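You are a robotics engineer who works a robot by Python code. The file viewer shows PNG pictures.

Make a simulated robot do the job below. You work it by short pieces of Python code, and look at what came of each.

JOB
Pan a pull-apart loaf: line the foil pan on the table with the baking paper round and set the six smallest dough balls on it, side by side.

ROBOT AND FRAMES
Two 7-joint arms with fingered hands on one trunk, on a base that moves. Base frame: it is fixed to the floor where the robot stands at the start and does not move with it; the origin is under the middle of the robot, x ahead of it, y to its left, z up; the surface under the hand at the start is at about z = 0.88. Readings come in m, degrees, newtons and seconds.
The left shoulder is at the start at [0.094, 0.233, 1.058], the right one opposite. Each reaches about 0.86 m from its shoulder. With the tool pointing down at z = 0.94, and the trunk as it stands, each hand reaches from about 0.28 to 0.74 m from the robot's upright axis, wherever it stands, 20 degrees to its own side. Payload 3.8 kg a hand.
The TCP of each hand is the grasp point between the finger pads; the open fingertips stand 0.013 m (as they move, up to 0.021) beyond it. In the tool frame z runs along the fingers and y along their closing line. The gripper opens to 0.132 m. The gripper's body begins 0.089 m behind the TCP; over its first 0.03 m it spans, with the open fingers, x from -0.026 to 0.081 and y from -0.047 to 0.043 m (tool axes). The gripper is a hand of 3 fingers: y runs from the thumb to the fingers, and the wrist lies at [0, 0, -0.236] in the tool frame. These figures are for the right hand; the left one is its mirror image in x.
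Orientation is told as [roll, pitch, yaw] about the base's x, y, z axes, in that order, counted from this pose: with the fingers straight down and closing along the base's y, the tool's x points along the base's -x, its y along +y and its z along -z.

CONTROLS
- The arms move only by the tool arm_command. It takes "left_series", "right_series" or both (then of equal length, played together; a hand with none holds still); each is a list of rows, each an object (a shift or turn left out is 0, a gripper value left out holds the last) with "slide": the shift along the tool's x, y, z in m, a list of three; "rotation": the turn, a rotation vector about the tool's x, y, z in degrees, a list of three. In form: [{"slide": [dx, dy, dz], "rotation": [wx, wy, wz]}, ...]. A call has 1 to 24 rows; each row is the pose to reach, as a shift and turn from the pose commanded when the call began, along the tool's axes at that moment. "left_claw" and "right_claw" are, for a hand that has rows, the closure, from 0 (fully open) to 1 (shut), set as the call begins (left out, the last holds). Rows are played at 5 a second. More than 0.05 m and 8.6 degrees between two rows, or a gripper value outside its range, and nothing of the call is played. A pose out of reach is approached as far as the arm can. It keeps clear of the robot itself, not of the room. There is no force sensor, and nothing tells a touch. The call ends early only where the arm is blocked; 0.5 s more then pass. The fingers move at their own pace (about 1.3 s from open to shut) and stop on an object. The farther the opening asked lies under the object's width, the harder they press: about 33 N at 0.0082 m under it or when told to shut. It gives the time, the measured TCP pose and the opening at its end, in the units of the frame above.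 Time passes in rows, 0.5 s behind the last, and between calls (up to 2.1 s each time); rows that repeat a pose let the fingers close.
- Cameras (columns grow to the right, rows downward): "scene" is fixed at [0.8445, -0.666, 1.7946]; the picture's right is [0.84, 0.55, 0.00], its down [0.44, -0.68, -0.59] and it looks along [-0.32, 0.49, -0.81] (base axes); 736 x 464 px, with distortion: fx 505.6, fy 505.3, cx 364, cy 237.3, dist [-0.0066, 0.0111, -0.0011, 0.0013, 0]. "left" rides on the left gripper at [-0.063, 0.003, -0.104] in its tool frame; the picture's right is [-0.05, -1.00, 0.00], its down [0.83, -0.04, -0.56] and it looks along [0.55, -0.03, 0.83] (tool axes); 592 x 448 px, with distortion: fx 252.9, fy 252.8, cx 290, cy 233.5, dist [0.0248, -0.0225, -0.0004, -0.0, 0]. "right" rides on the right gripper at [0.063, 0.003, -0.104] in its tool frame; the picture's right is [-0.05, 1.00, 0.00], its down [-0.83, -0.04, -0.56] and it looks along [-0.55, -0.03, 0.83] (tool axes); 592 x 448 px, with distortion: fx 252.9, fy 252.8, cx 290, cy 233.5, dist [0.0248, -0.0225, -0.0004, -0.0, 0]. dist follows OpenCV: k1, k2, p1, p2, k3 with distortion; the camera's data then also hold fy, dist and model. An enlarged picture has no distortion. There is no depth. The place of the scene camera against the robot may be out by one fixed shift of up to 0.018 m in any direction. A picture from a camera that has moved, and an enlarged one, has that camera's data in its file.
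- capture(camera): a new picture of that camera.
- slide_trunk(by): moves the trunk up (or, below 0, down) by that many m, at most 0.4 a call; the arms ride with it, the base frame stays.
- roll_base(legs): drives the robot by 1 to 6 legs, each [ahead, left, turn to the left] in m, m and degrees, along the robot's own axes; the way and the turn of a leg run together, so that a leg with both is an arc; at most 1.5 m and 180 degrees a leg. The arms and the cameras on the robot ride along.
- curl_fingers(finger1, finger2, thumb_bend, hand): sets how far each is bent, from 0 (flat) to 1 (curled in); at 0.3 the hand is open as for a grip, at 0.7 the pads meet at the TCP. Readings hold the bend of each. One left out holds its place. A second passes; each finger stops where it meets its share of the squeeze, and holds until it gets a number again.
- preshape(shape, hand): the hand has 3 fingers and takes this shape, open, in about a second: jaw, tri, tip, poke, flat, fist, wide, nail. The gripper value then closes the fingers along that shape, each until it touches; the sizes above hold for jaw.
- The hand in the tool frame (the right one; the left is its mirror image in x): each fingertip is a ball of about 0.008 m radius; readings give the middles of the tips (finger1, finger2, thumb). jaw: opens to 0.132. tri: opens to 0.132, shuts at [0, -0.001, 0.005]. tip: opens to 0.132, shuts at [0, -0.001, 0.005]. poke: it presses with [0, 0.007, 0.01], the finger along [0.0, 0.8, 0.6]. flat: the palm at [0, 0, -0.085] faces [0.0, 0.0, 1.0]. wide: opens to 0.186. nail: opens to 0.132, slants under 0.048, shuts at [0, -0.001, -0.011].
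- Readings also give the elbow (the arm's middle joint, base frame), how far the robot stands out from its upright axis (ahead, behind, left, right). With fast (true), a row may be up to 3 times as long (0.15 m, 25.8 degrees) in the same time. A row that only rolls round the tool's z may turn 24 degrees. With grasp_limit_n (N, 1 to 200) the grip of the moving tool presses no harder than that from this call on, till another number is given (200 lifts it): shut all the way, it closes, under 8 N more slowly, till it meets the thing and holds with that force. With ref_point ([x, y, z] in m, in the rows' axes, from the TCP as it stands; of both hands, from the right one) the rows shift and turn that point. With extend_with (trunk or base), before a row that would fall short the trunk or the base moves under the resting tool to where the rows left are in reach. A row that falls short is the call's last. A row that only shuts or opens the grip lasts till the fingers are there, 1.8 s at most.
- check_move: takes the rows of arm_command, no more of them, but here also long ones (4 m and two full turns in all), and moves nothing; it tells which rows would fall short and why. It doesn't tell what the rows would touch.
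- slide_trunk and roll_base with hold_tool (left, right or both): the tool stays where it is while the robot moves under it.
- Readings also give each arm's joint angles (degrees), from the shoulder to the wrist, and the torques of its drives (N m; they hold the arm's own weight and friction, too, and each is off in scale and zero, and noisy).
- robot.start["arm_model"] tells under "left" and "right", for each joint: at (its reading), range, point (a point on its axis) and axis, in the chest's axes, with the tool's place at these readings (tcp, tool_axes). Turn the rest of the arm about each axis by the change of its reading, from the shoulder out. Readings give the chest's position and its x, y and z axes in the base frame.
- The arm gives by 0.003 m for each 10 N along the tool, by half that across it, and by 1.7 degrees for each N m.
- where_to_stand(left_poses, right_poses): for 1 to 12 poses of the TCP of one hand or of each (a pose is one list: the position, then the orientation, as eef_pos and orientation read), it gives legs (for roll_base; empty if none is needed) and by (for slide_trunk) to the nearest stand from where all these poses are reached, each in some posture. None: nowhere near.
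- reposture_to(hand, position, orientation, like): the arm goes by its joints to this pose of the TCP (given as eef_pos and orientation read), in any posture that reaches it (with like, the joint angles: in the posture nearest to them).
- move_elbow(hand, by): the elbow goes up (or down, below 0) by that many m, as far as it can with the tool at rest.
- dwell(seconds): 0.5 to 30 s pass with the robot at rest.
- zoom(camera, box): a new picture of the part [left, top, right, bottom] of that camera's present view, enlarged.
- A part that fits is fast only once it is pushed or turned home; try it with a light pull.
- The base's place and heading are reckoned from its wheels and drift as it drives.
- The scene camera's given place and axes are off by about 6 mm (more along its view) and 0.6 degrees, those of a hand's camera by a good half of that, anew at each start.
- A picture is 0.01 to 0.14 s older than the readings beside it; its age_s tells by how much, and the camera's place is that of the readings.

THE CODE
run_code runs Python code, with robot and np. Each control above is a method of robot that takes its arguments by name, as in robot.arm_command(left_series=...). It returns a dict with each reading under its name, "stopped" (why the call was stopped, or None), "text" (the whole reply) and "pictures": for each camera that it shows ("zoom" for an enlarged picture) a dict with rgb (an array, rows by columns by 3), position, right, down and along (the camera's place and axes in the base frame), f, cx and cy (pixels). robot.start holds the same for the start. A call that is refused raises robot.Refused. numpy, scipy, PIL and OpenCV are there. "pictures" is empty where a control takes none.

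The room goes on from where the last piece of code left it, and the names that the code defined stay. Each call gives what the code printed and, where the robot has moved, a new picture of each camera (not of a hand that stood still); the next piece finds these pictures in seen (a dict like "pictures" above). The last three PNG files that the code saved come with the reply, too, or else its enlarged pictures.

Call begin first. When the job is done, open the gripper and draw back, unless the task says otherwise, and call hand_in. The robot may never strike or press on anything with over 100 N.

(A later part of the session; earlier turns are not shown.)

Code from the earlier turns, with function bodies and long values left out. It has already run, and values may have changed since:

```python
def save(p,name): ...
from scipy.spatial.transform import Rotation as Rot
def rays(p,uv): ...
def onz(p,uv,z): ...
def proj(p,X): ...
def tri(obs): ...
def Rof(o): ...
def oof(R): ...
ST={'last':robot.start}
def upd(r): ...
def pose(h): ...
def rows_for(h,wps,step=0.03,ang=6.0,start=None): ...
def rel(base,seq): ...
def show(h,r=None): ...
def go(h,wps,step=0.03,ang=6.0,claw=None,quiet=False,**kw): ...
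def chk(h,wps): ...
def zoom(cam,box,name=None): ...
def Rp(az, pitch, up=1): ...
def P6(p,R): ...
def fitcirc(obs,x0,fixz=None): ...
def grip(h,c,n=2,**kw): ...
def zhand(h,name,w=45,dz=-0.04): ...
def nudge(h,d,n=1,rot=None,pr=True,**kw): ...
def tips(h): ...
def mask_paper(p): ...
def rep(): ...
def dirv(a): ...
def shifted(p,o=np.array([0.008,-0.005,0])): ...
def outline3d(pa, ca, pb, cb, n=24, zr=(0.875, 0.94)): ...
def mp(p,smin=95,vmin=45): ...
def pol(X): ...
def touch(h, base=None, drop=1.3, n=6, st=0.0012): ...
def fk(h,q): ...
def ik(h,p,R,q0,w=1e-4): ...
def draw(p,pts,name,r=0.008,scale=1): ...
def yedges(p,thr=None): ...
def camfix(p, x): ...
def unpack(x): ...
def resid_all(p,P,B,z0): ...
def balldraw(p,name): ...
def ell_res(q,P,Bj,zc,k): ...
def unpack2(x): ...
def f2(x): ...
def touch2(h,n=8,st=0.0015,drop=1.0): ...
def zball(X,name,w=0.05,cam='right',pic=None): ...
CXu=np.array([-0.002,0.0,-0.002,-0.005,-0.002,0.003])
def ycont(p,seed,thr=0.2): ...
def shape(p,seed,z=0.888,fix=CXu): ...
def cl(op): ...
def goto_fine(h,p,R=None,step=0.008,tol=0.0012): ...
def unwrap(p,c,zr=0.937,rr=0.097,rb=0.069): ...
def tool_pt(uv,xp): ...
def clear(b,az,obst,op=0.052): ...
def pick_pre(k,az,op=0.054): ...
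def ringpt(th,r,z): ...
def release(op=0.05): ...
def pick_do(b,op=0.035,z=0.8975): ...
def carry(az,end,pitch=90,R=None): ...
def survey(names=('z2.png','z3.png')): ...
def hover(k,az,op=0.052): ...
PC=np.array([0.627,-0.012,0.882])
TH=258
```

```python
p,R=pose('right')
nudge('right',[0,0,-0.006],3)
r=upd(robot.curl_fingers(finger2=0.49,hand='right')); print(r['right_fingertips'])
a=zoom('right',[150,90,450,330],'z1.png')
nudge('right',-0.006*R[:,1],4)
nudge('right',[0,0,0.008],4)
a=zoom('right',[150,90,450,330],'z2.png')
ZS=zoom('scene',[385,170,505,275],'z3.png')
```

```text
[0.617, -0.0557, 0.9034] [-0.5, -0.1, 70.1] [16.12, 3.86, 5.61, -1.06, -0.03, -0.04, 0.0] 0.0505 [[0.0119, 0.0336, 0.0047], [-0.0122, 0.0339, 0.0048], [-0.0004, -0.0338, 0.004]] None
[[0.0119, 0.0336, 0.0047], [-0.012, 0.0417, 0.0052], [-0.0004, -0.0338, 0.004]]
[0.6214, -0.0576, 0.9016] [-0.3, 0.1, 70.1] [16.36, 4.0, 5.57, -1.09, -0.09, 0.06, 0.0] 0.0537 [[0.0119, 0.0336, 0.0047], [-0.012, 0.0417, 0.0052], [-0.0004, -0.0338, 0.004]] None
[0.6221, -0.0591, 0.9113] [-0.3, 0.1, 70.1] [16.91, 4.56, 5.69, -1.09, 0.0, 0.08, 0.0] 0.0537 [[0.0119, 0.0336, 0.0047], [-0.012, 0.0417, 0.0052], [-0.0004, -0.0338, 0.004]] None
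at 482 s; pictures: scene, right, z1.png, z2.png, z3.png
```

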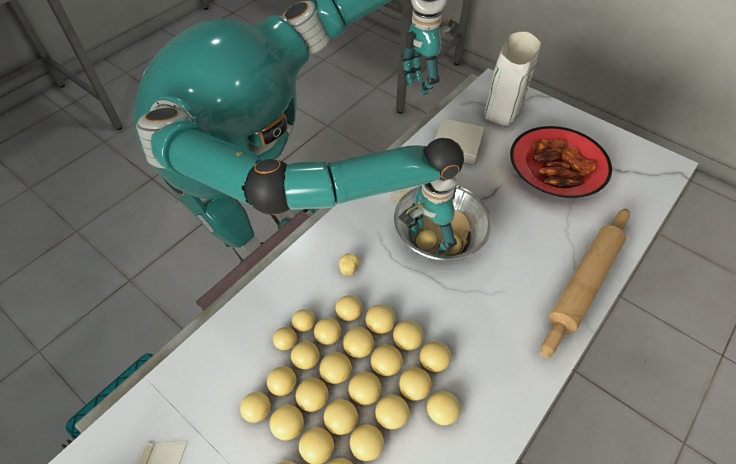

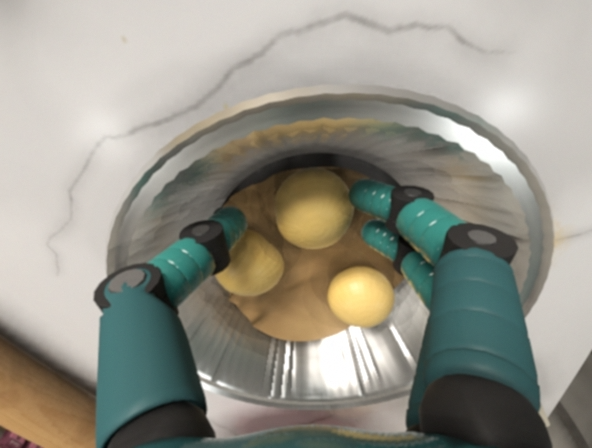

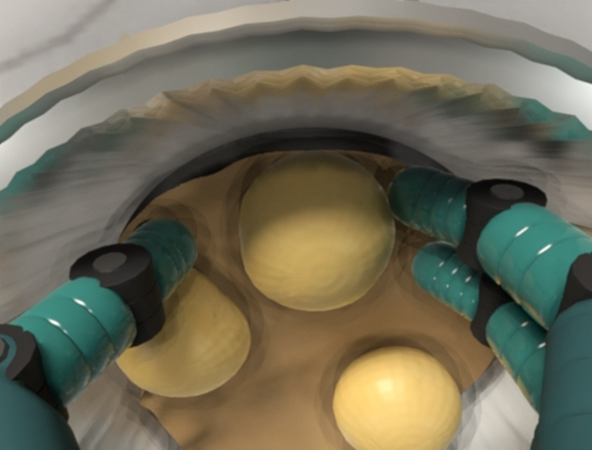

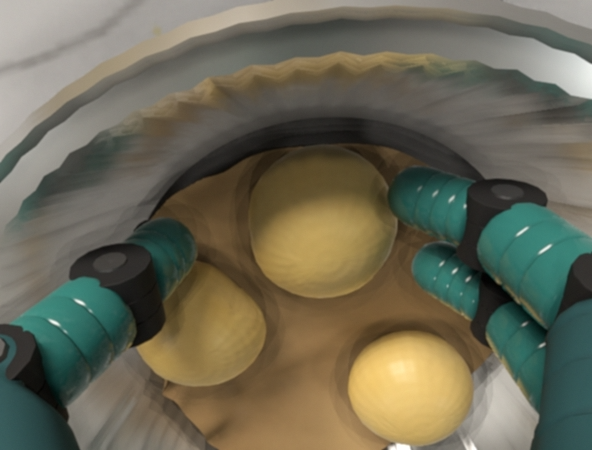

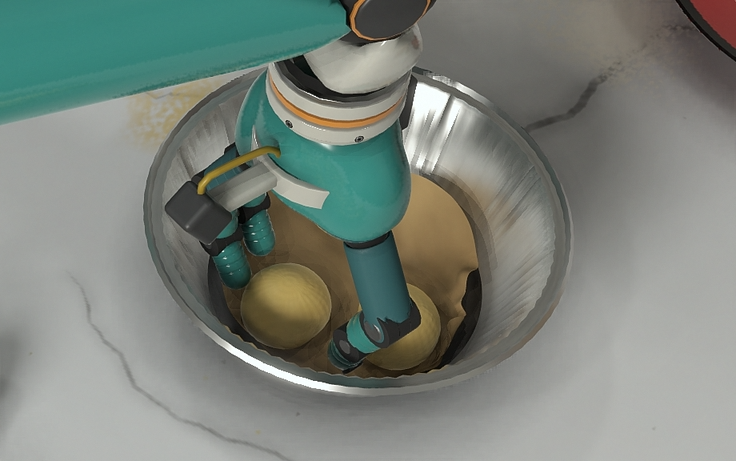

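```python
nudge('right',[0,0,0.008],4)
a=zoom('right',[150,90,450,330],'z1.png')
nudge('right',[0,0,0.025],6)
ZA3,ZS=survey()
```

```text
[0.6241, -0.0573, 0.919] [-0.3, 0.0, 70.1] [16.87, 4.59, 5.71, -1.02, 0.0, 0.09, 0.0] 0.0537 [[0.0119, 0.0336, 0.0047], [-0.012, 0.0417, 0.0052], [-0.0004, -0.0338, 0.004]] None
[0.6224, -0.0579, 0.9447] [-0.4, 0.2, 70.1] [16.59, 3.83, 5.44, -1.12, 0.02, 0.08, 0.0] 0.0537 [[0.0119, 0.0336, 0.0047], [-0.012, 0.0417, 0.0052], [-0.0004, -0.0338, 0.004]] None
at 486 s; pictures: scene, right, z1.png, z2.png, z3.png
```

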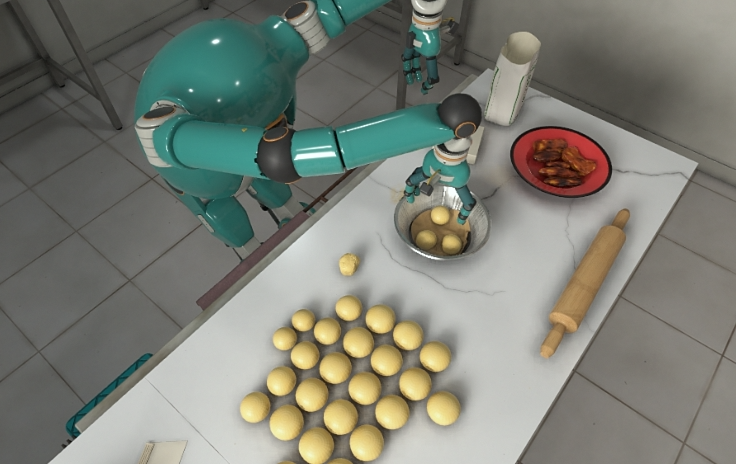

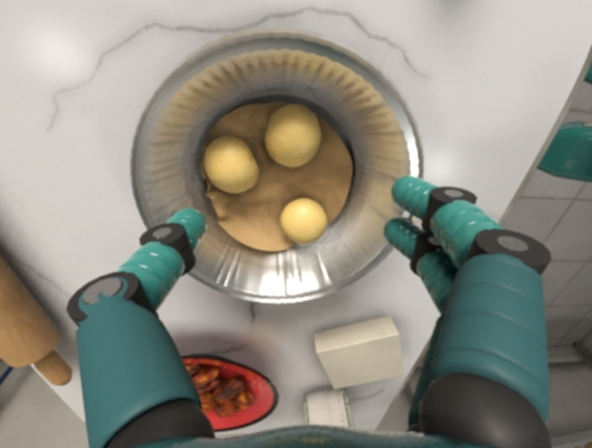

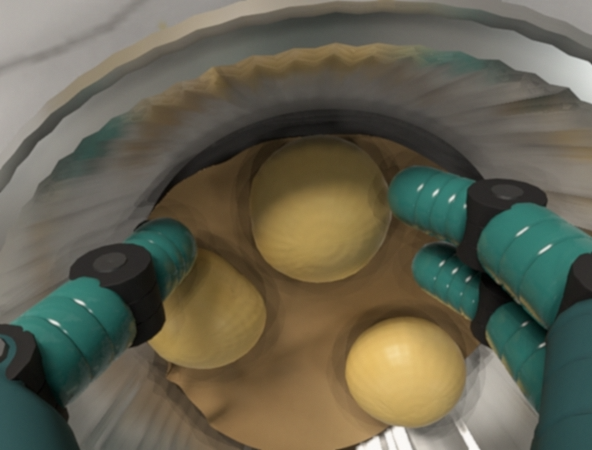

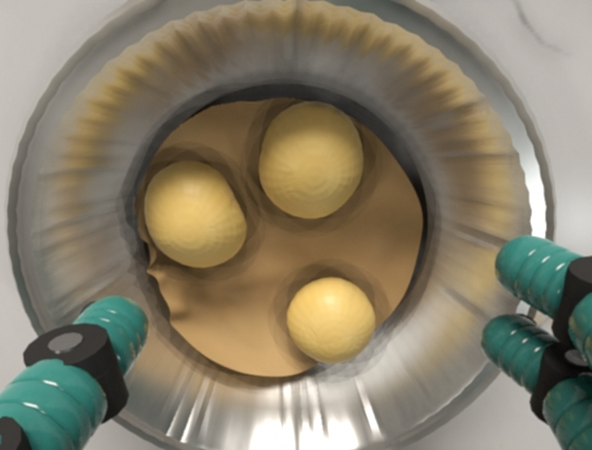

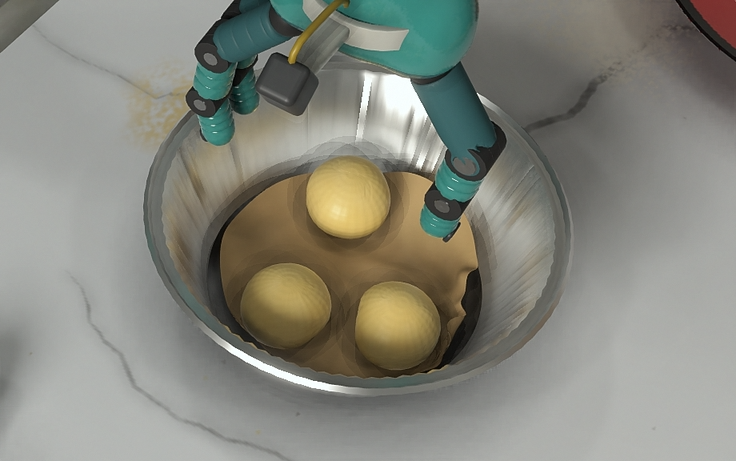

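```python
P3=camfix(ZA3,CXu)
PB=[]
for uv,us in [((196,214),(398,326)),((331,320),(348,197)),((311,160),(286,306))]:
    X=onz(P3,uv,0.8955); Xs=onz(ZS,us,0.8955)+[0.0068,0.0035,0]; print(X,pol(X),Xs,pol(Xs)); PB.append((X+Xs)[:2]/2)
PB=np.array(PB)
def wallr(h): return 0.0686+0.5*h
def place_clear(c,R,others,op=0.05,zb=0.8845,hgrip=0.018):
    # c: ball centre xy; returns the clearances of the tips and knuckles to balls and wall
    tcp=np.array([c[0],c[1],zb+0.012])-R@np.array([0,0,hgrip-0.012])
    out=[]
    for o in (0.034,op):
        h=o/2+0.0083
        for pt,rr in [((0,-h,0.004),0.0088),((0.012,h,0.005),0.0088),((-0.012,h,0.005),0.0088),((0,-h-0.005,-0.021),0.013),((0.012,h+0.008,-0.02),0.013),((-0.012,h+0.008,-0.02),0.013)]:
            X=tcp+R@np.array(pt); hh=X[2]-0.8835
            cw=(wallr(hh)-np.linalg.norm(X[:2]-PC[:2]))*0.89-rr
            cb=min((np.hypot(np.linalg.norm(X[:2]-b)/(0.0228+rr),max(0,hh-0.010)/(0.019+rr))-1)*0.03 for b in others)
            out.append((cw,cb,hh-rr))
    return np.array(out).min(0),tcp
def search(th,r,others,hg=0.018):
    c=ringpt(th,r,0)[:2]
    for drop in (0.002,0.006,0.010,0.014):
        best=[]
        for az in range(0,360,4):
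            for pit in (90,84,78,96):
                cl_,t=place_clear(c,Rp(az,pit,1),others,zb=0.8835+drop,hgrip=hg); best.append((min(cl_[0],cl_[1],cl_[2]-0.002),az,pit,cl_))
        best.sort(key=lambda x:-x[0]); print(th,drop,[(round(b[0],4),b[1],b[2]) for b in best[:2]],[(round(b[0],4),b[1],b[2]) for b in best if b[2]==90][:2])
search(185,0.046,PB); search(44,0.046,PB)
```

```text
[ 0.6642 -0.0338  0.8955] (-30, 0.043, 0.013) [ 0.6647 -0.0281  0.8955] (-23, 0.041, 0.014)
[0.6073 0.0239 0.8955] (119, 0.041, 0.013) [0.6053 0.0306 0.8955] (117, 0.048, 0.013)
[ 0.6137 -0.0529  0.8955] (-108, 0.043, 0.013) [ 0.6123 -0.0478  0.8955] (-112, 0.039, 0.014)
185 0.002 [(np.float64(-0.0062), 100, 78), (np.float64(-0.0063), 268, 78)] [(np.float64(-0.0072), 264, 90), (np.float64(-0.0075), 104, 90)]
185 0.006 [(np.float64(-0.0048), 64, 78), (np.float64(-0.0049), 96, 78)] [(np.float64(-0.0058), 264, 90), (np.float64(-0.0061), 104, 90)]
185 0.01 [(np.float64(-0.002), 96, 78), (np.float64(-0.0021), 272, 78)] [(np.float64(-0.0038), 264, 90), (np.float64(-0.004), 104, 90)]
185 0.014 [(np.float64(0.0008), 92, 78), (np.float64(0.0004), 276, 78)] [(np.float64(-0.0012), 264, 90), (np.float64(-0.0015), 260, 90)]
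44 0.002 [(np.float64(-0.0018), 324, 78), (np.float64(-0.0019), 128, 78)] [(np.float64(-0.0039), 124, 90), (np.float64(-0.0041), 324, 90)]
44 0.006 [(np.float64(-0.0009), 132, 78), (np.float64(-0.0011), 320, 78)] [(np.float64(-0.0021), 124, 90), (np.float64(-0.0029), 324, 90)]
44 0.01 [(np.float64(0.0012), 132, 78), (np.float64(0.0011), 320, 78)] [(np.float64(-0.0004), 124, 90), (np.float64(-0.0011), 324, 90)]
44 0.014 [(np.float64(0.0039), 136, 78), (np.float64(0.0035), 316, 78)] [(np.float64(0.0014), 124, 90), (np.float64(0.0013), 324, 90)]
at 486 s; pictures: none, as the robot has not moved
```

```python
r=go('right',[([0.55,-0.2,1.0],Rp(210,90,1))],step=0.035,ang=8,quiet=True)
q=hover(2,220)
```

```text
right t 492.4 pos [0.5, -0.4029, 0.9338] ori [-0.1, -0.1, 130.1] open 0.0512 q [115.7, 96.2, -77.1, 97.3, -75.3, 94.0, -11.8] elbow [0.2271, -0.5153, 1.1436] stopped None
at 492 s; pictures: scene, right, z1.png
```

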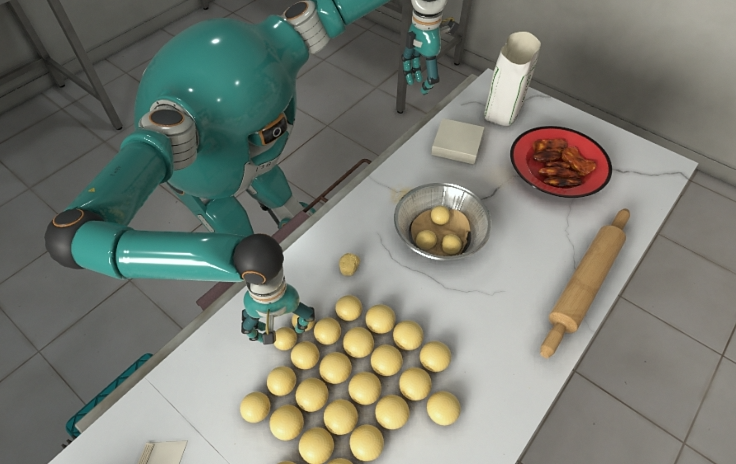

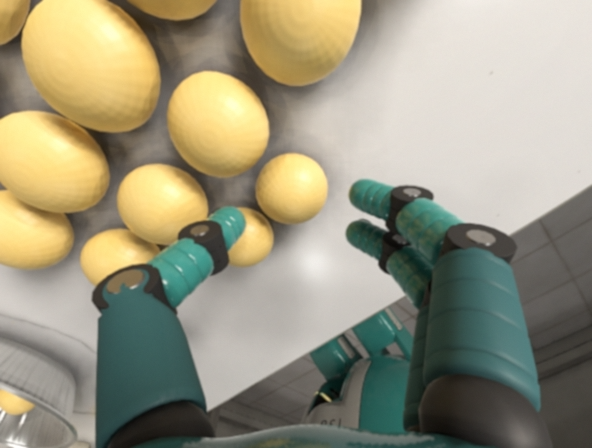

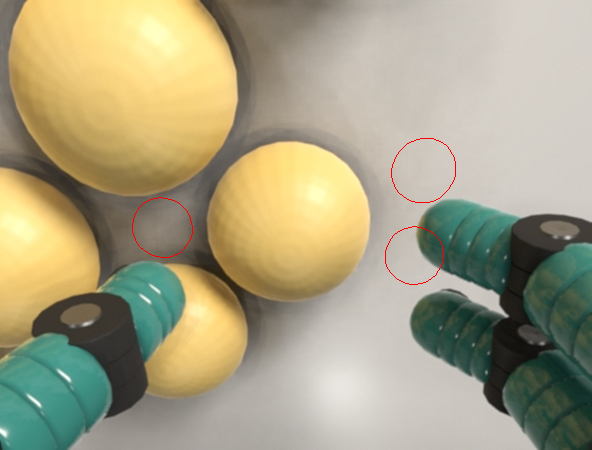

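```python
pick_do((0.4998,-0.4027),z=0.8975); print(ST['zpick'])
```

```text
right t 494.9 pos [0.5002, -0.402, 0.8979] ori [-0.1, -0.1, 130.1] open 0.0512 q [115.1, 96.4, -82.3, 99.2, -76.1, 88.0, -11.6] elbow [0.2238, -0.5191, 1.1366] stopped None
[[ 0.4816 -0.4337  0.8925]
 [ 0.4664 -0.4146  0.8924]
 [ 0.5272 -0.3797  0.8938]] [9.47, 3.11, 6.68, -0.76, -0.03, 0.07, 0.03]
right open 0.0349 [0.6, 0.6, 0.59] [[0.0121, 0.0247, 0.0049], [-0.0118, 0.0235, 0.0044], [-0.0005, -0.0275, 0.0044]] None
[0.5008, -0.4034, 0.9131] [0.0, -0.1, 130.1] [9.63, 2.61, 6.77, -1.09, -0.05, 0.07, 0.01] 0.0339 [[0.0121, 0.0247, 0.0049], [-0.0118, 0.0235, 0.0044], [-0.0005, -0.0275, 0.0044]] None
0.8979
at 498 s; pictures: scene, right, z1.png, z2.png, z3.png
```

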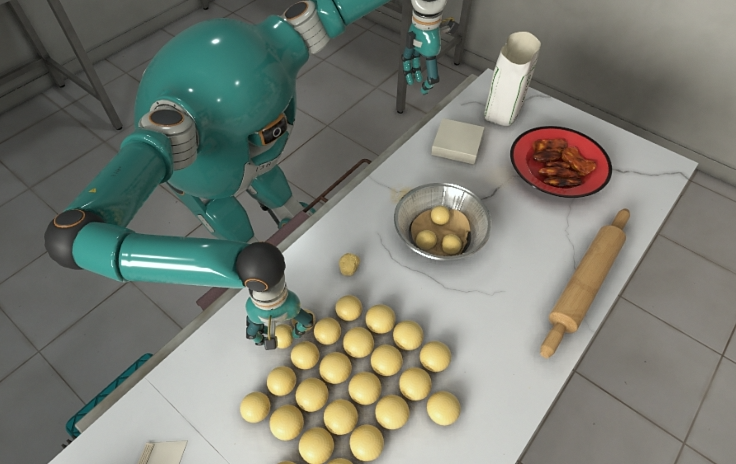

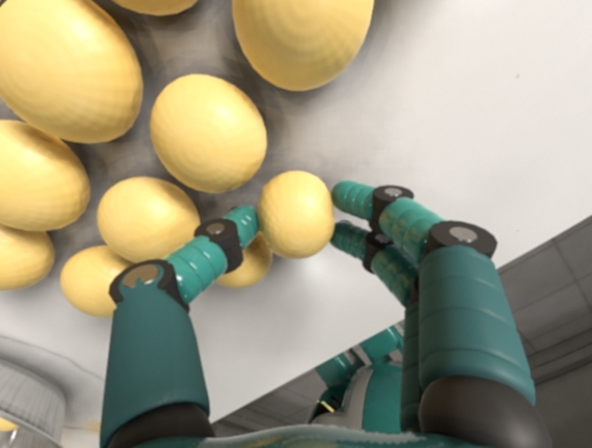

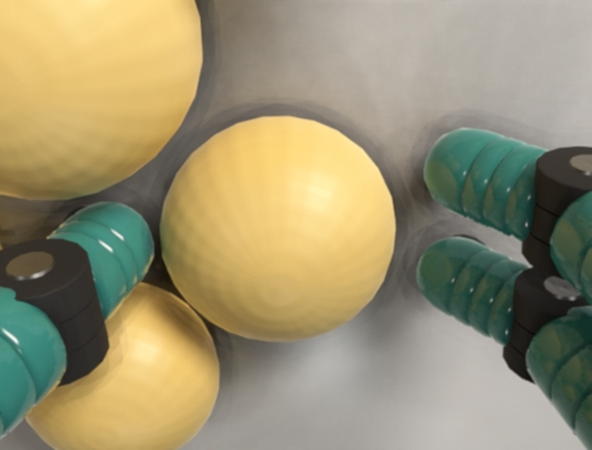

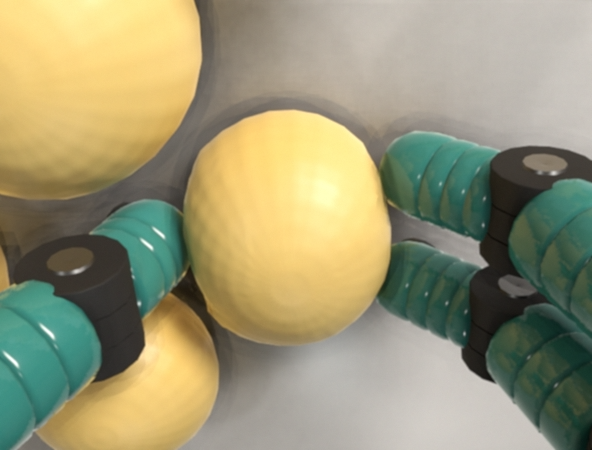

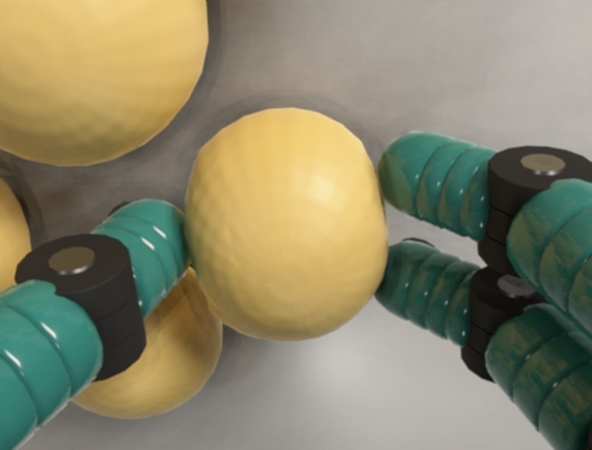

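```python
def lean(R,az,deg):
    ax=np.cross([0,0,-1.],dirv(az)); return Rot.from_rotvec(ax*np.radians(deg)).as_matrix()@R
TH=44; RP=lean(Rp(322,81,1),TH,4)
c=ringpt(TH,0.045,0)[:2]
for drop in (0.004,0.007,0.010): print(drop,place_clear(c,RP,PB,zb=0.8835+drop,hgrip=0.019))
cl_,tcpf=place_clear(c,RP,PB,zb=0.8835+0.007,hgrip=0.019)
carry(322,tcpf-0.012*dirv(TH)+[0,0,0.035],R=RP)
a=zoom('right',[120,20,480,330],'z1.png')
ZS=zoom('scene',[385,170,505,275],'z2.png')
```

```text
0.004 (array([ 0.0024, -0.0033,  0.0046]), array([0.6582, 0.0196, 0.9064]))
0.007 (array([ 0.0038, -0.0015,  0.0076]), array([0.6582, 0.0196, 0.9094]))
0.01 (array([0.0051, 0.    , 0.0106]), array([0.6582, 0.0196, 0.9124]))
every row is in reach
right fingertips at the last pose, as now bent (base frame): [[0.675, 0.003, 0.944], [0.66, -0.015, 0.942], [0.628, 0.026, 0.935]]
right t 504.5 pos [0.6488, 0.0088, 0.944] ori [9.4, 4.0, -127.8] open 0.0337 q [130.3, 27.4, -77.8, 51.2, -88.9, 93.1, -90.0] elbow [0.4037, -0.1972, 1.1359] stopped None
at 505 s; pictures: scene, right, z1.png, z2.png
```

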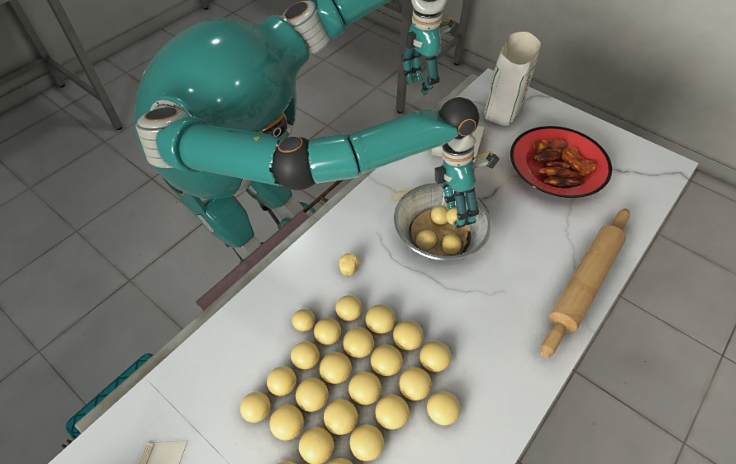

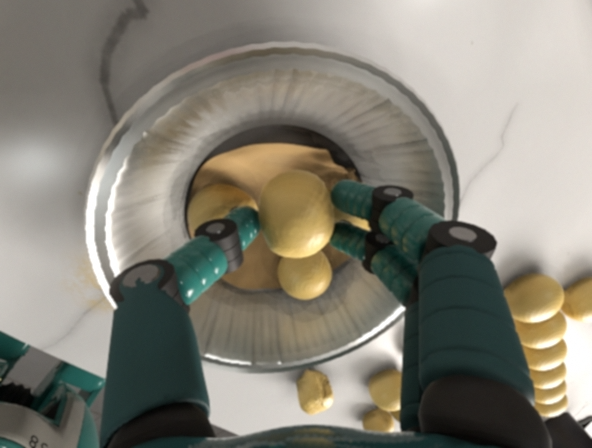

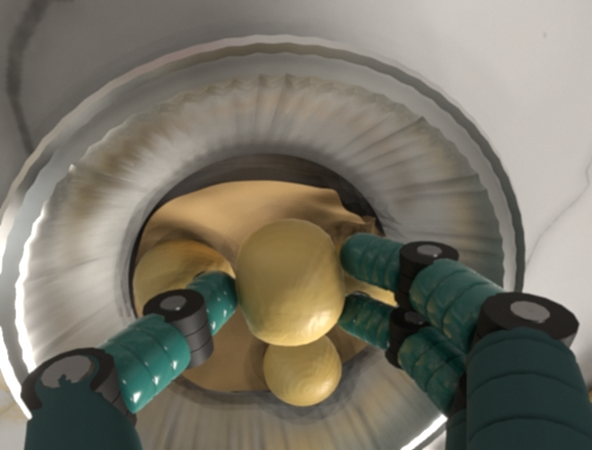

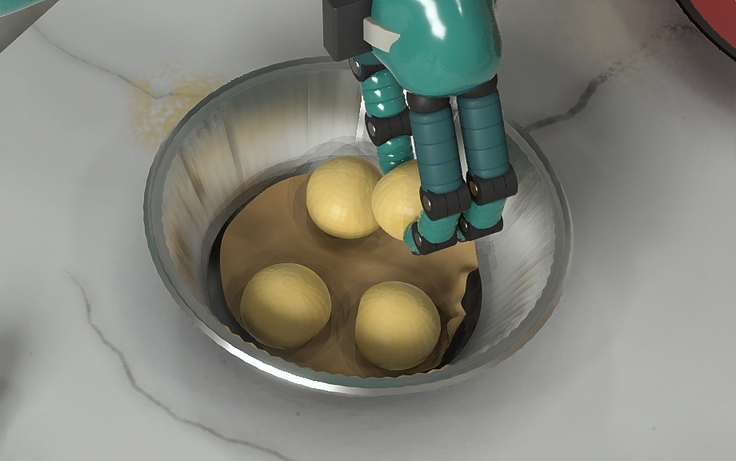

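```python
r=go('right',[(tcpf-0.009*dirv(TH)+[0,0,0.015],None)],step=0.005)
goto_fine('right',tcpf+[0,0,-0.001],step=0.003); print(tips('right'),ST['last']['right_joint torques'])
a=zoom('right',[150,90,450,330],'z1.png')
ZS=zoom('scene',[385,170,505,275],'z2.png')
```

```text
right t 505.9 pos [0.6516, 0.0143, 0.924] ori [9.4, 4.0, -127.8] open 0.0337 q [128.9, 25.9, -78.4, 49.9, -89.7, 91.4, -90.1] elbow [0.4081, -0.1902, 1.1231] stopped None
right t 507.3 pos [0.658, 0.0189, 0.91] ori [9.4, 4.0, -127.8] open 0.0335 q [127.9, 23.9, -78.9, 46.7, -90.3, 90.1, -91.6] elbow [0.4074, -0.178, 1.1169] stopped None
[[ 0.6853  0.0131  0.91  ]
 [ 0.6697 -0.005   0.9087]
 [ 0.6372  0.0352  0.9012]] [17.28, 4.8, 4.84, -0.33, -0.23, -0.13, 0.02]
at 507 s; pictures: scene, right, z1.png, z2.png
```

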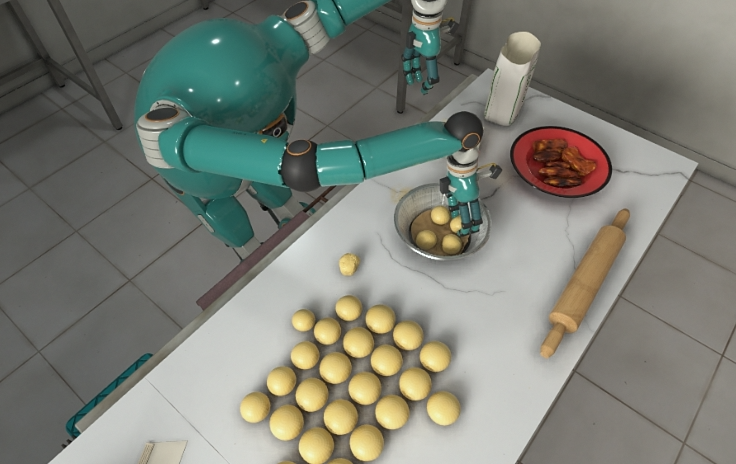

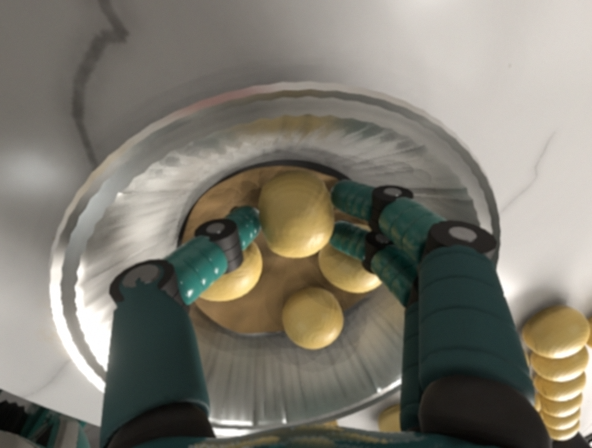

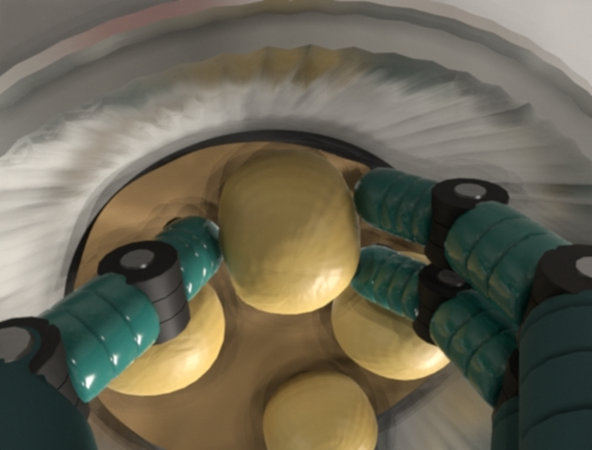

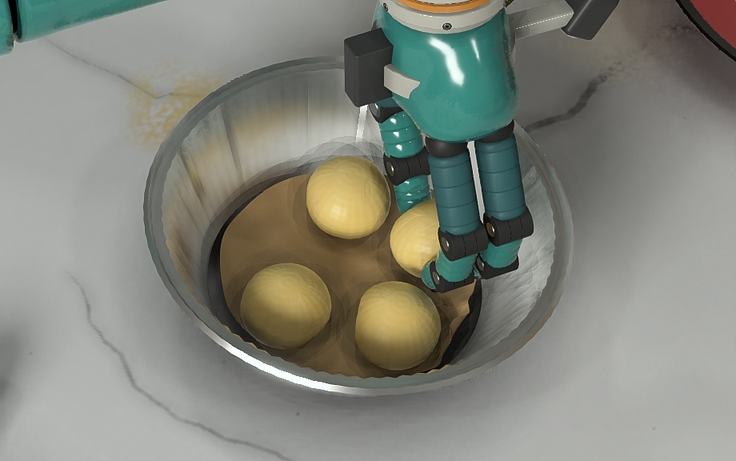

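```python
p,R=pose('right')
nudge('right',[0,0,-0.0025]+0.002*dirv(TH),2)
grip('right',cl(0.047),n=3,grasp_limit_n=200)
a=zoom('right',[150,90,450,330],'z1.png')
r=upd(robot.curl_fingers(finger1=0.52,hand='right')); print(r['right_fingertips'])
a=zoom('right',[150,90,450,330],'z2.png')
ZS=zoom('scene',[385,170,505,275],'z3.png')
```

```text
[0.6616, 0.0202, 0.908] [9.4, 4.0, -127.8] [17.44, 4.79, 4.75, -0.32, -0.23, -0.14, 0.02] 0.0335 [[0.0121, 0.0247, 0.0049], [-0.0118, 0.0235, 0.0044], [-0.0005, -0.0275, 0.0044]] None
right open 0.0471 [0.56, 0.56, 0.56] [[0.0116, 0.0311, 0.0054], [-0.0121, 0.031, 0.0053], [0.0004, -0.0328, 0.0048]] None
[[0.0123, 0.0347, 0.006], [-0.0121, 0.031, 0.0053], [0.0004, -0.0328, 0.0048]]
at 511 s; pictures: scene, right, z1.png, z2.png, z3.png
```

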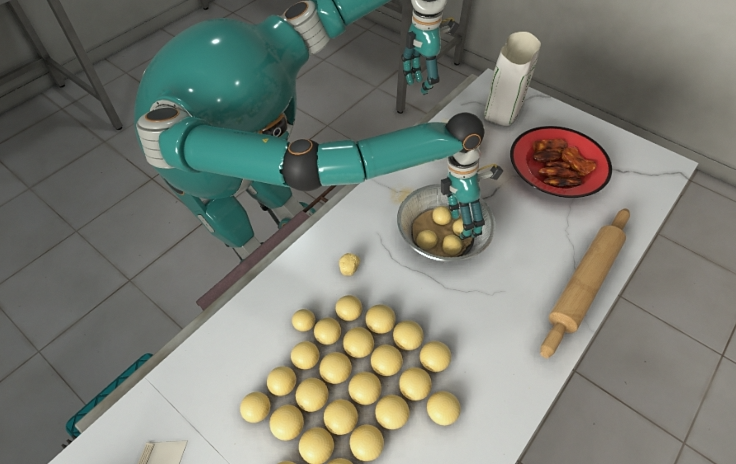

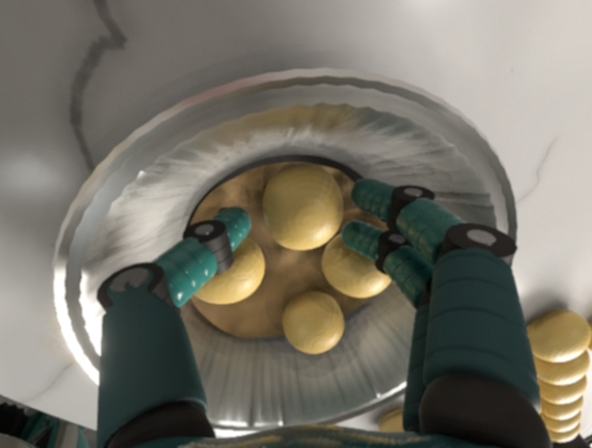

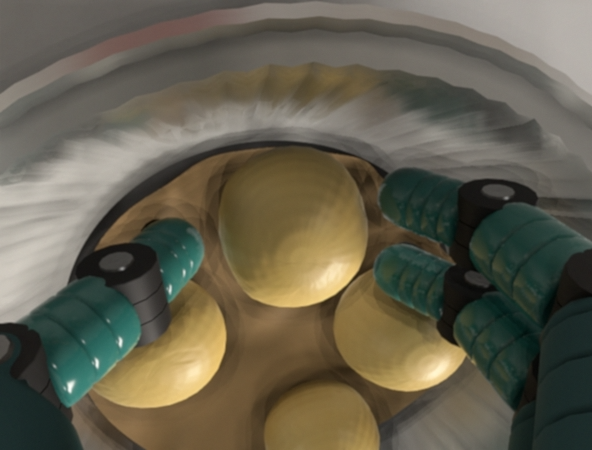

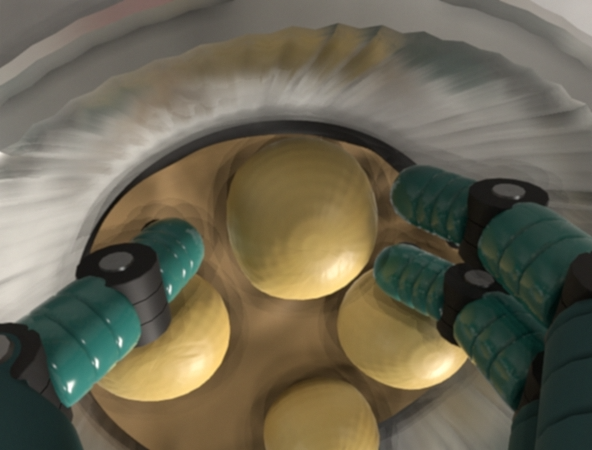

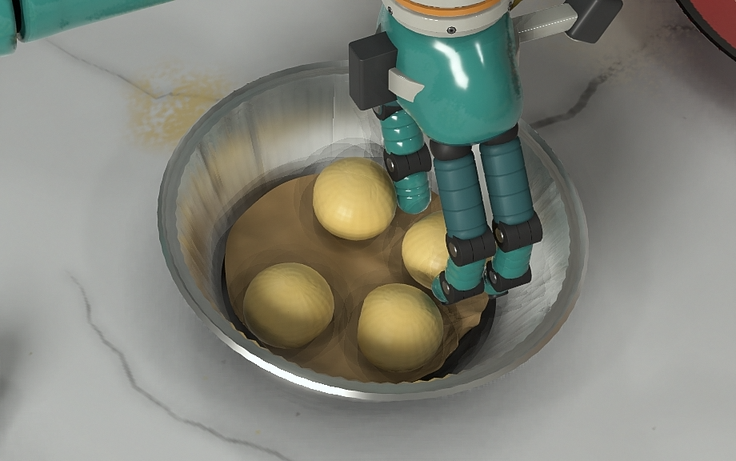

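```python
nudge('right',[0,0,0.010],4)
nudge('right',[-0.003,-0.003,0.028],6)
p,R=pose('right')
go('right',[([0.635,0.0,0.985],Rp(322,88,1)),([0.618,-0.03,0.995],Rp(250,90,1))],step=0.015,ang=8,quiet=True)
ZA3,ZS=survey()
```

```text
[0.6607, 0.0219, 0.9159] [9.4, 4.0, -127.8] [17.54, 4.73, 4.73, -0.56, -0.16, -0.06, 0.01] 0.0511 [[0.0119, 0.033, 0.006], [-0.0121, 0.031, 0.0053], [0.0004, -0.0328, 0.0048]] None
[0.6581, 0.0159, 0.9453] [9.4, 4.0, -127.8] [17.45, 4.67, 4.72, -0.63, -0.14, 0.0, -0.01] 0.0511 [[0.0119, 0.033, 0.006], [-0.0121, 0.031, 0.0053], [0.0004, -0.0328, 0.0048]] None
at 519 s; pictures: scene, right, z2.png, z3.png
```

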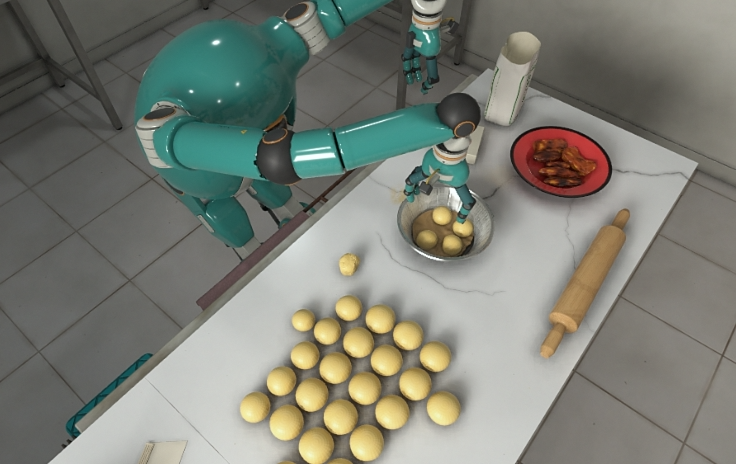

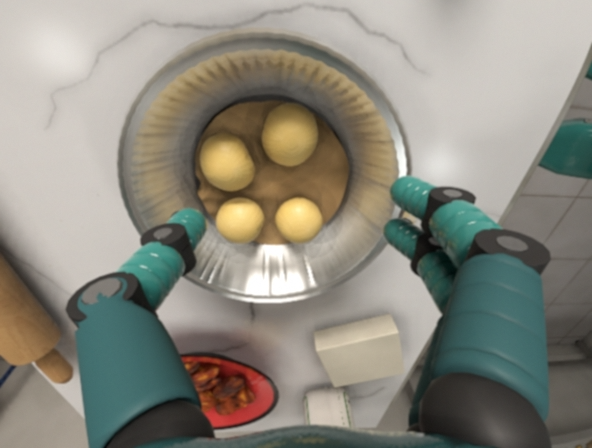

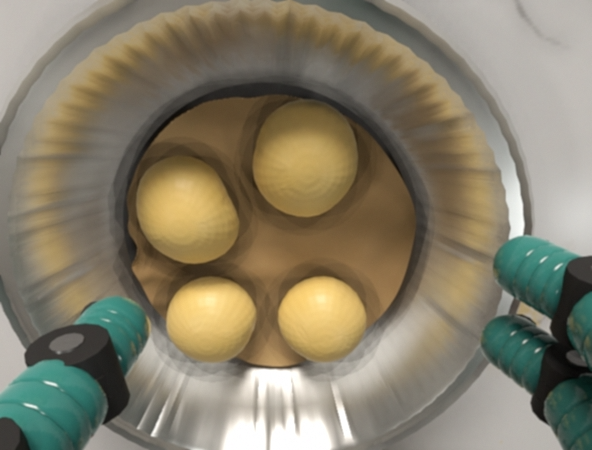

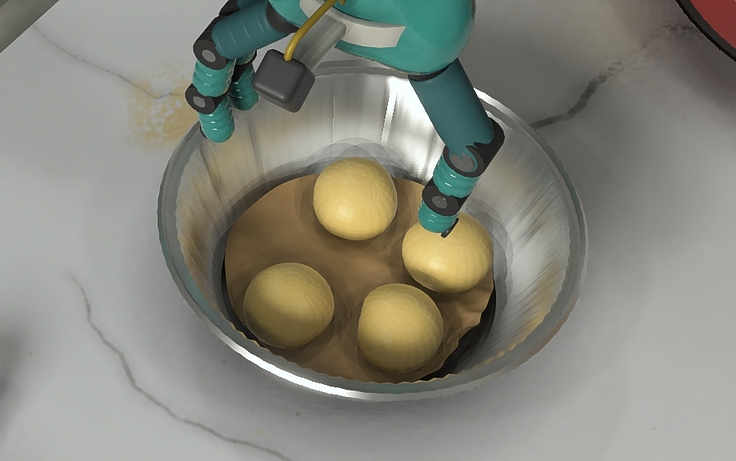

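```python
P3=camfix(ZA3,CXu); Rn=camfix(robot.capture(camera='right')['pictures']['right'],CXu)
print('rim',fitcirc([(Rn,[(118,163),(411,163),(265,28),(265,303),(160,68),(370,70),(195,284),(345,280)])],[0.64,-0.03,0.1,0.935],0.935))
print('scene',fitcirc([(ZS,[(157,217),(589,252),(375,400),(212,335),(528,356),(535,134)])],[0.63,-0.02,0.1,0.94],0.94))
PC=np.array([0.6337,-0.0108,0.882])
PB=[]
for uv,us in [((187,209),(400,328)),((322,318),(355,198)),((305,158),(288,305)),((211,319),(448,252))]:
    X=onz(P3,uv,0.8955); Xs=onz(ZS,us,0.8955)+[0.0068,0.001,0]; print(X,pol(X),Xs,pol(Xs)); PB.append((X+Xs)[:2]/2)
PB=np.array(PB)
search(186,0.047,PB,hg=0.019)
r=go('right',[([0.55,-0.2,1.0],Rp(230,90,1))],step=0.035,ang=8,quiet=True)
q=hover(1,256,op=0.056)
```

```text
rim (array([ 0.6338, -0.0111,  0.1018]), np.float64(0.0021581605153796757))
scene (array([ 0.627 , -0.0147,  0.1044]), np.float64(0.0010863694316613492))
[ 0.6665 -0.0345  0.8955] (-36, 0.04, 0.013) [ 0.6661 -0.0312  0.8955] (-32, 0.038, 0.014)
[0.6106 0.0248 0.8955] (123, 0.042, 0.013) [0.6087 0.0295 0.8955] (122, 0.047, 0.013)
[ 0.6146 -0.052   0.8955] (-115, 0.045, 0.013) [ 0.6128 -0.0493  0.8955] (-119, 0.044, 0.013)
[0.6656 0.021  0.8955] (45, 0.045, 0.013) [0.6647 0.0243 0.8955] (49, 0.047, 0.013)
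186 0.002 [(np.float64(-0.0074), 64, 78), (np.float64(-0.0083), 68, 78)] [(np.float64(-0.0099), 260, 90), (np.float64(-0.0106), 104, 90)]
186 0.006 [(np.float64(-0.0053), 68, 78), (np.float64(-0.0056), 64, 78)] [(np.float64(-0.0079), 260, 90), (np.float64(-0.0085), 104, 90)]
186 0.01 [(np.float64(-0.0024), 68, 78), (np.float64(-0.0028), 72, 78)] [(np.float64(-0.0053), 260, 90), (np.float64(-0.0059), 104, 90)]
186 0.014 [(np.float64(0.0009), 72, 78), (np.float64(0.0004), 76, 78)] [(np.float64(-0.0024), 260, 90), (np.float64(-0.0028), 104, 90)]
right t 525.1 pos [0.5072, -0.3508, 0.931] ori [0.0, -0.1, 165.6] open 0.0557 q [113.6, 90.4, -71.7, 99.8, -76.0, 95.6, -38.7] elbow [0.2559, -0.5078, 1.1323] stopped None
at 525 s; pictures: scene, right, z1.png
```

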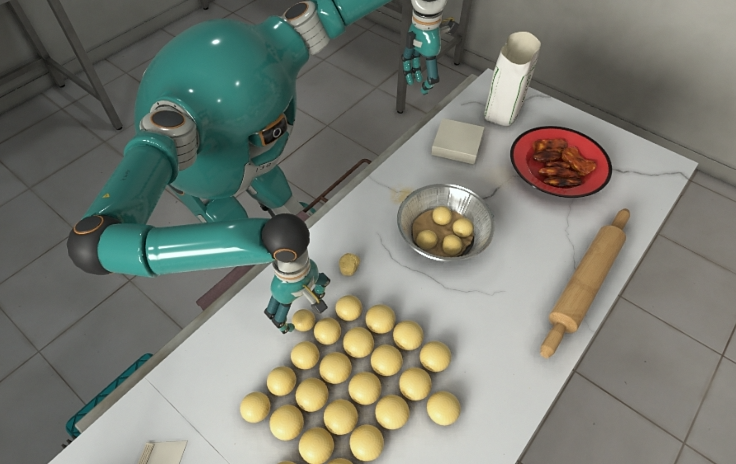

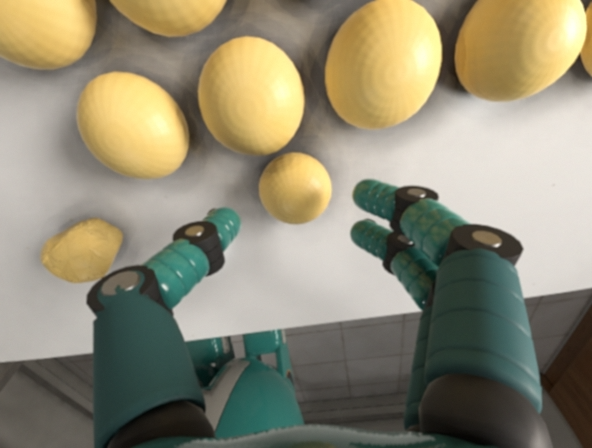

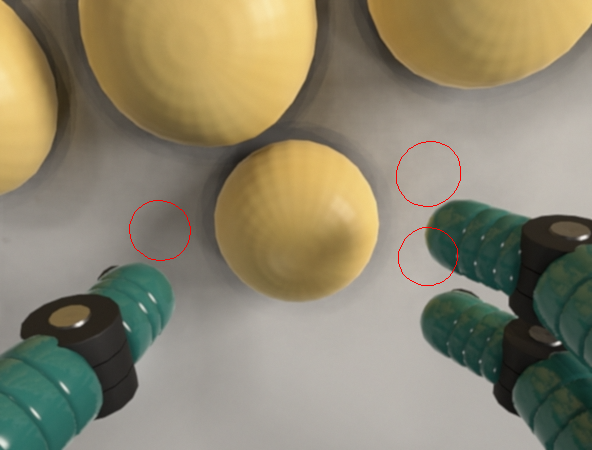

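```python
pick_do((0.5071,-0.3512),z=0.8985); print(ST['zpick'])
c5=np.array([0.5858,-0.0132])
for drop in (0.008,0.010,0.012,0.014):
    best=[]
    for az in range(0,360,4):
        for pit in (90,84,80,76,72):
            cl_,t=place_clear(c5,Rp(az,pit,1),PB,op=0.047,zb=0.8835+drop,hgrip=0.0195); best.append((round(float(min(cl_[0],cl_[1],cl_[2]-0.002)),4),az,pit))
    best.sort(key=lambda x:-x[0]); print(drop,[b for b in best if b[1]<180][:3],[b for b in best if b[1]>180][:3],[b for b in best if b[2]>=80][:3])
```

```text
right t 526.8 pos [0.5083, -0.3509, 0.8996] ori [-0.1, -0.1, 165.6] open 0.0557 q [110.0, 90.5, -72.6, 101.3, -77.8, 91.3, -38.5] elbow [0.2536, -0.5064, 1.1203] stopped None
[[ 0.5112 -0.387   0.895 ]
 [ 0.4878 -0.3829  0.8953]
 [ 0.5174 -0.3153  0.8956]] [9.65, 3.84, 6.57, -0.32, -0.12, -0.07, 0.04]
right open 0.0345 [0.6, 0.59, 0.6] [[0.0121, 0.0251, 0.0049], [-0.0117, 0.0253, 0.0052], [0.0007, -0.0267, 0.0041]] None
[0.5075, -0.3519, 0.9151] [-0.1, -0.1, 165.6] [10.43, 4.19, 6.79, -0.91, -0.03, 0.05, 0.0] 0.0339 [[0.0121, 0.0251, 0.0049], [-0.0122, 0.0255, 0.005], [0.0007, -0.0267, 0.0041]] None
0.8997
0.008 [(-0.0018, 88, 72), (-0.0019, 76, 72), (-0.0021, 80, 72)] [(-0.002, 280, 72), (-0.0021, 288, 72), (-0.0022, 284, 72)] [(-0.0031, 60, 80), (-0.0038, 304, 80), (-0.0039, 308, 80)]
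0.01 [(-0.0002, 80, 72), (-0.0002, 84, 72), (-0.0008, 76, 72)] [(-0.0002, 280, 72), (-0.0002, 288, 72), (-0.0003, 284, 72)] [(-0.0022, 304, 80), (-0.0023, 60, 80), (-0.0026, 64, 80)]
0.012 [(0.0017, 80, 72), (0.0013, 84, 72), (0.0001, 76, 72)] [(0.0016, 284, 72), (0.0008, 288, 72), (0.0003, 280, 72)] [(-0.0008, 64, 80), (-0.0008, 304, 80), (-0.0014, 60, 80)]
0.014 [(0.0027, 80, 72), (0.0019, 84, 72), (0.0015, 72, 76)] [(0.0029, 284, 72), (0.0017, 288, 72), (0.0015, 292, 76)] [(0.0009, 64, 80), (0.0004, 300, 80), (0.0001, 68, 80)]
at 530 s; pictures: scene, right, z1.png, z2.png, z3.png
```

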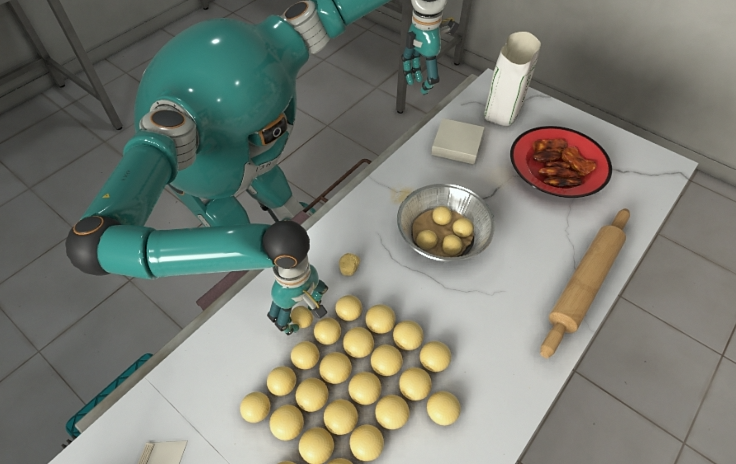

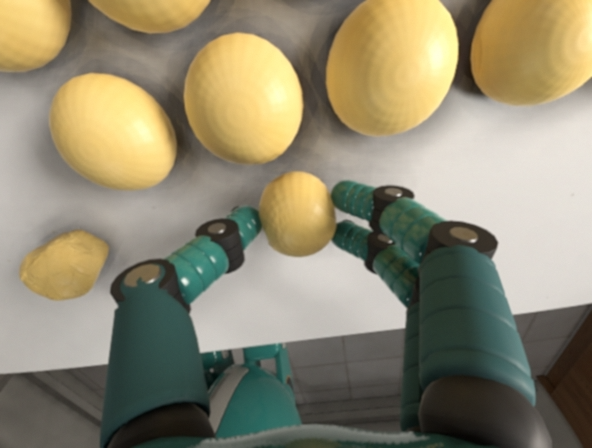

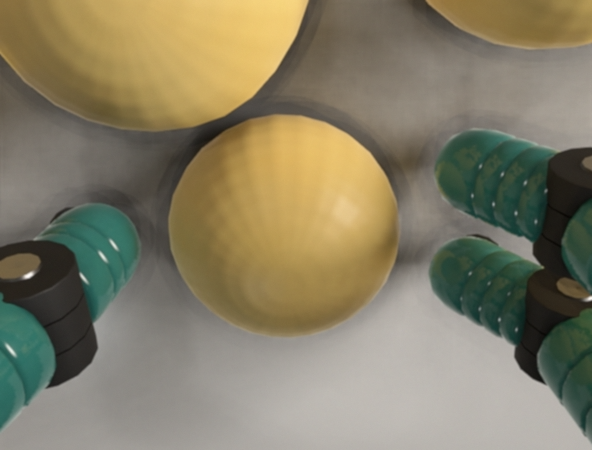

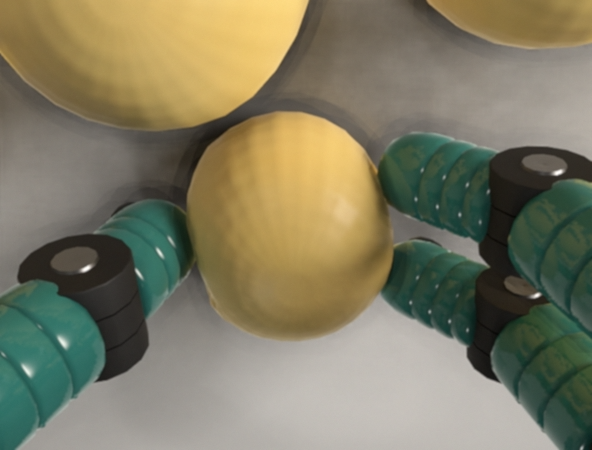

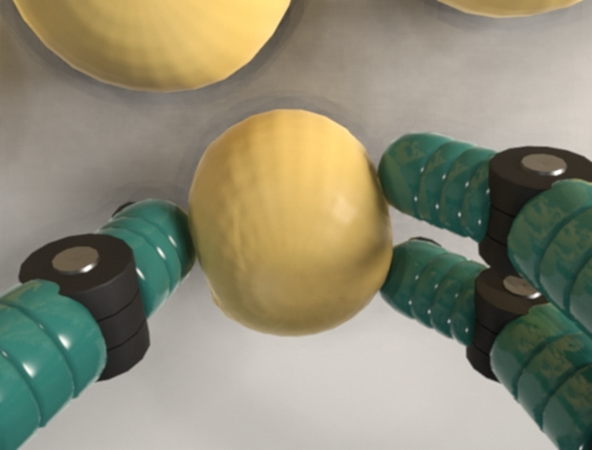

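```python
RP=Rp(286,74,1)
cl_,tcpf=place_clear(c5,RP,PB,op=0.047,zb=0.8835+0.0105,hgrip=0.0205); print(cl_,tcpf)
carry(286,tcpf+[0.002,0,0.03],R=RP)
goto_fine('right',tcpf+[0,0,0.010],step=0.005)
a=zoom('right',[130,20,470,320],'z1.png')
ZS=zoom('scene',[385,170,505,275],'z2.png')
```

```text
[0.0024 0.     0.0093] [ 0.5852 -0.0109  0.9142]
every row is in reach
right fingertips at the last pose, as now bent (base frame): [[0.604, -0.032, 0.947], [0.581, -0.038, 0.947], [0.579, 0.012, 0.934]]
right t 535.7 pos [0.5875, -0.0107, 0.9433] ori [15.9, 0.0, -164.2] open 0.0336 q [135.4, 27.8, -87.6, 60.2, -81.2, 101.4, -46.4] elbow [0.4008, -0.1914, 1.1591] stopped None
right t 537.0 pos [0.5853, -0.0111, 0.9245] ori [15.9, 0.0, -164.2] open 0.0336 q [133.8, 28.2, -88.0, 62.8, -81.9, 99.7, -44.5] elbow [0.4036, -0.1988, 1.1525] stopped None
at 537 s; pictures: scene, right, z1.png, z2.png
```

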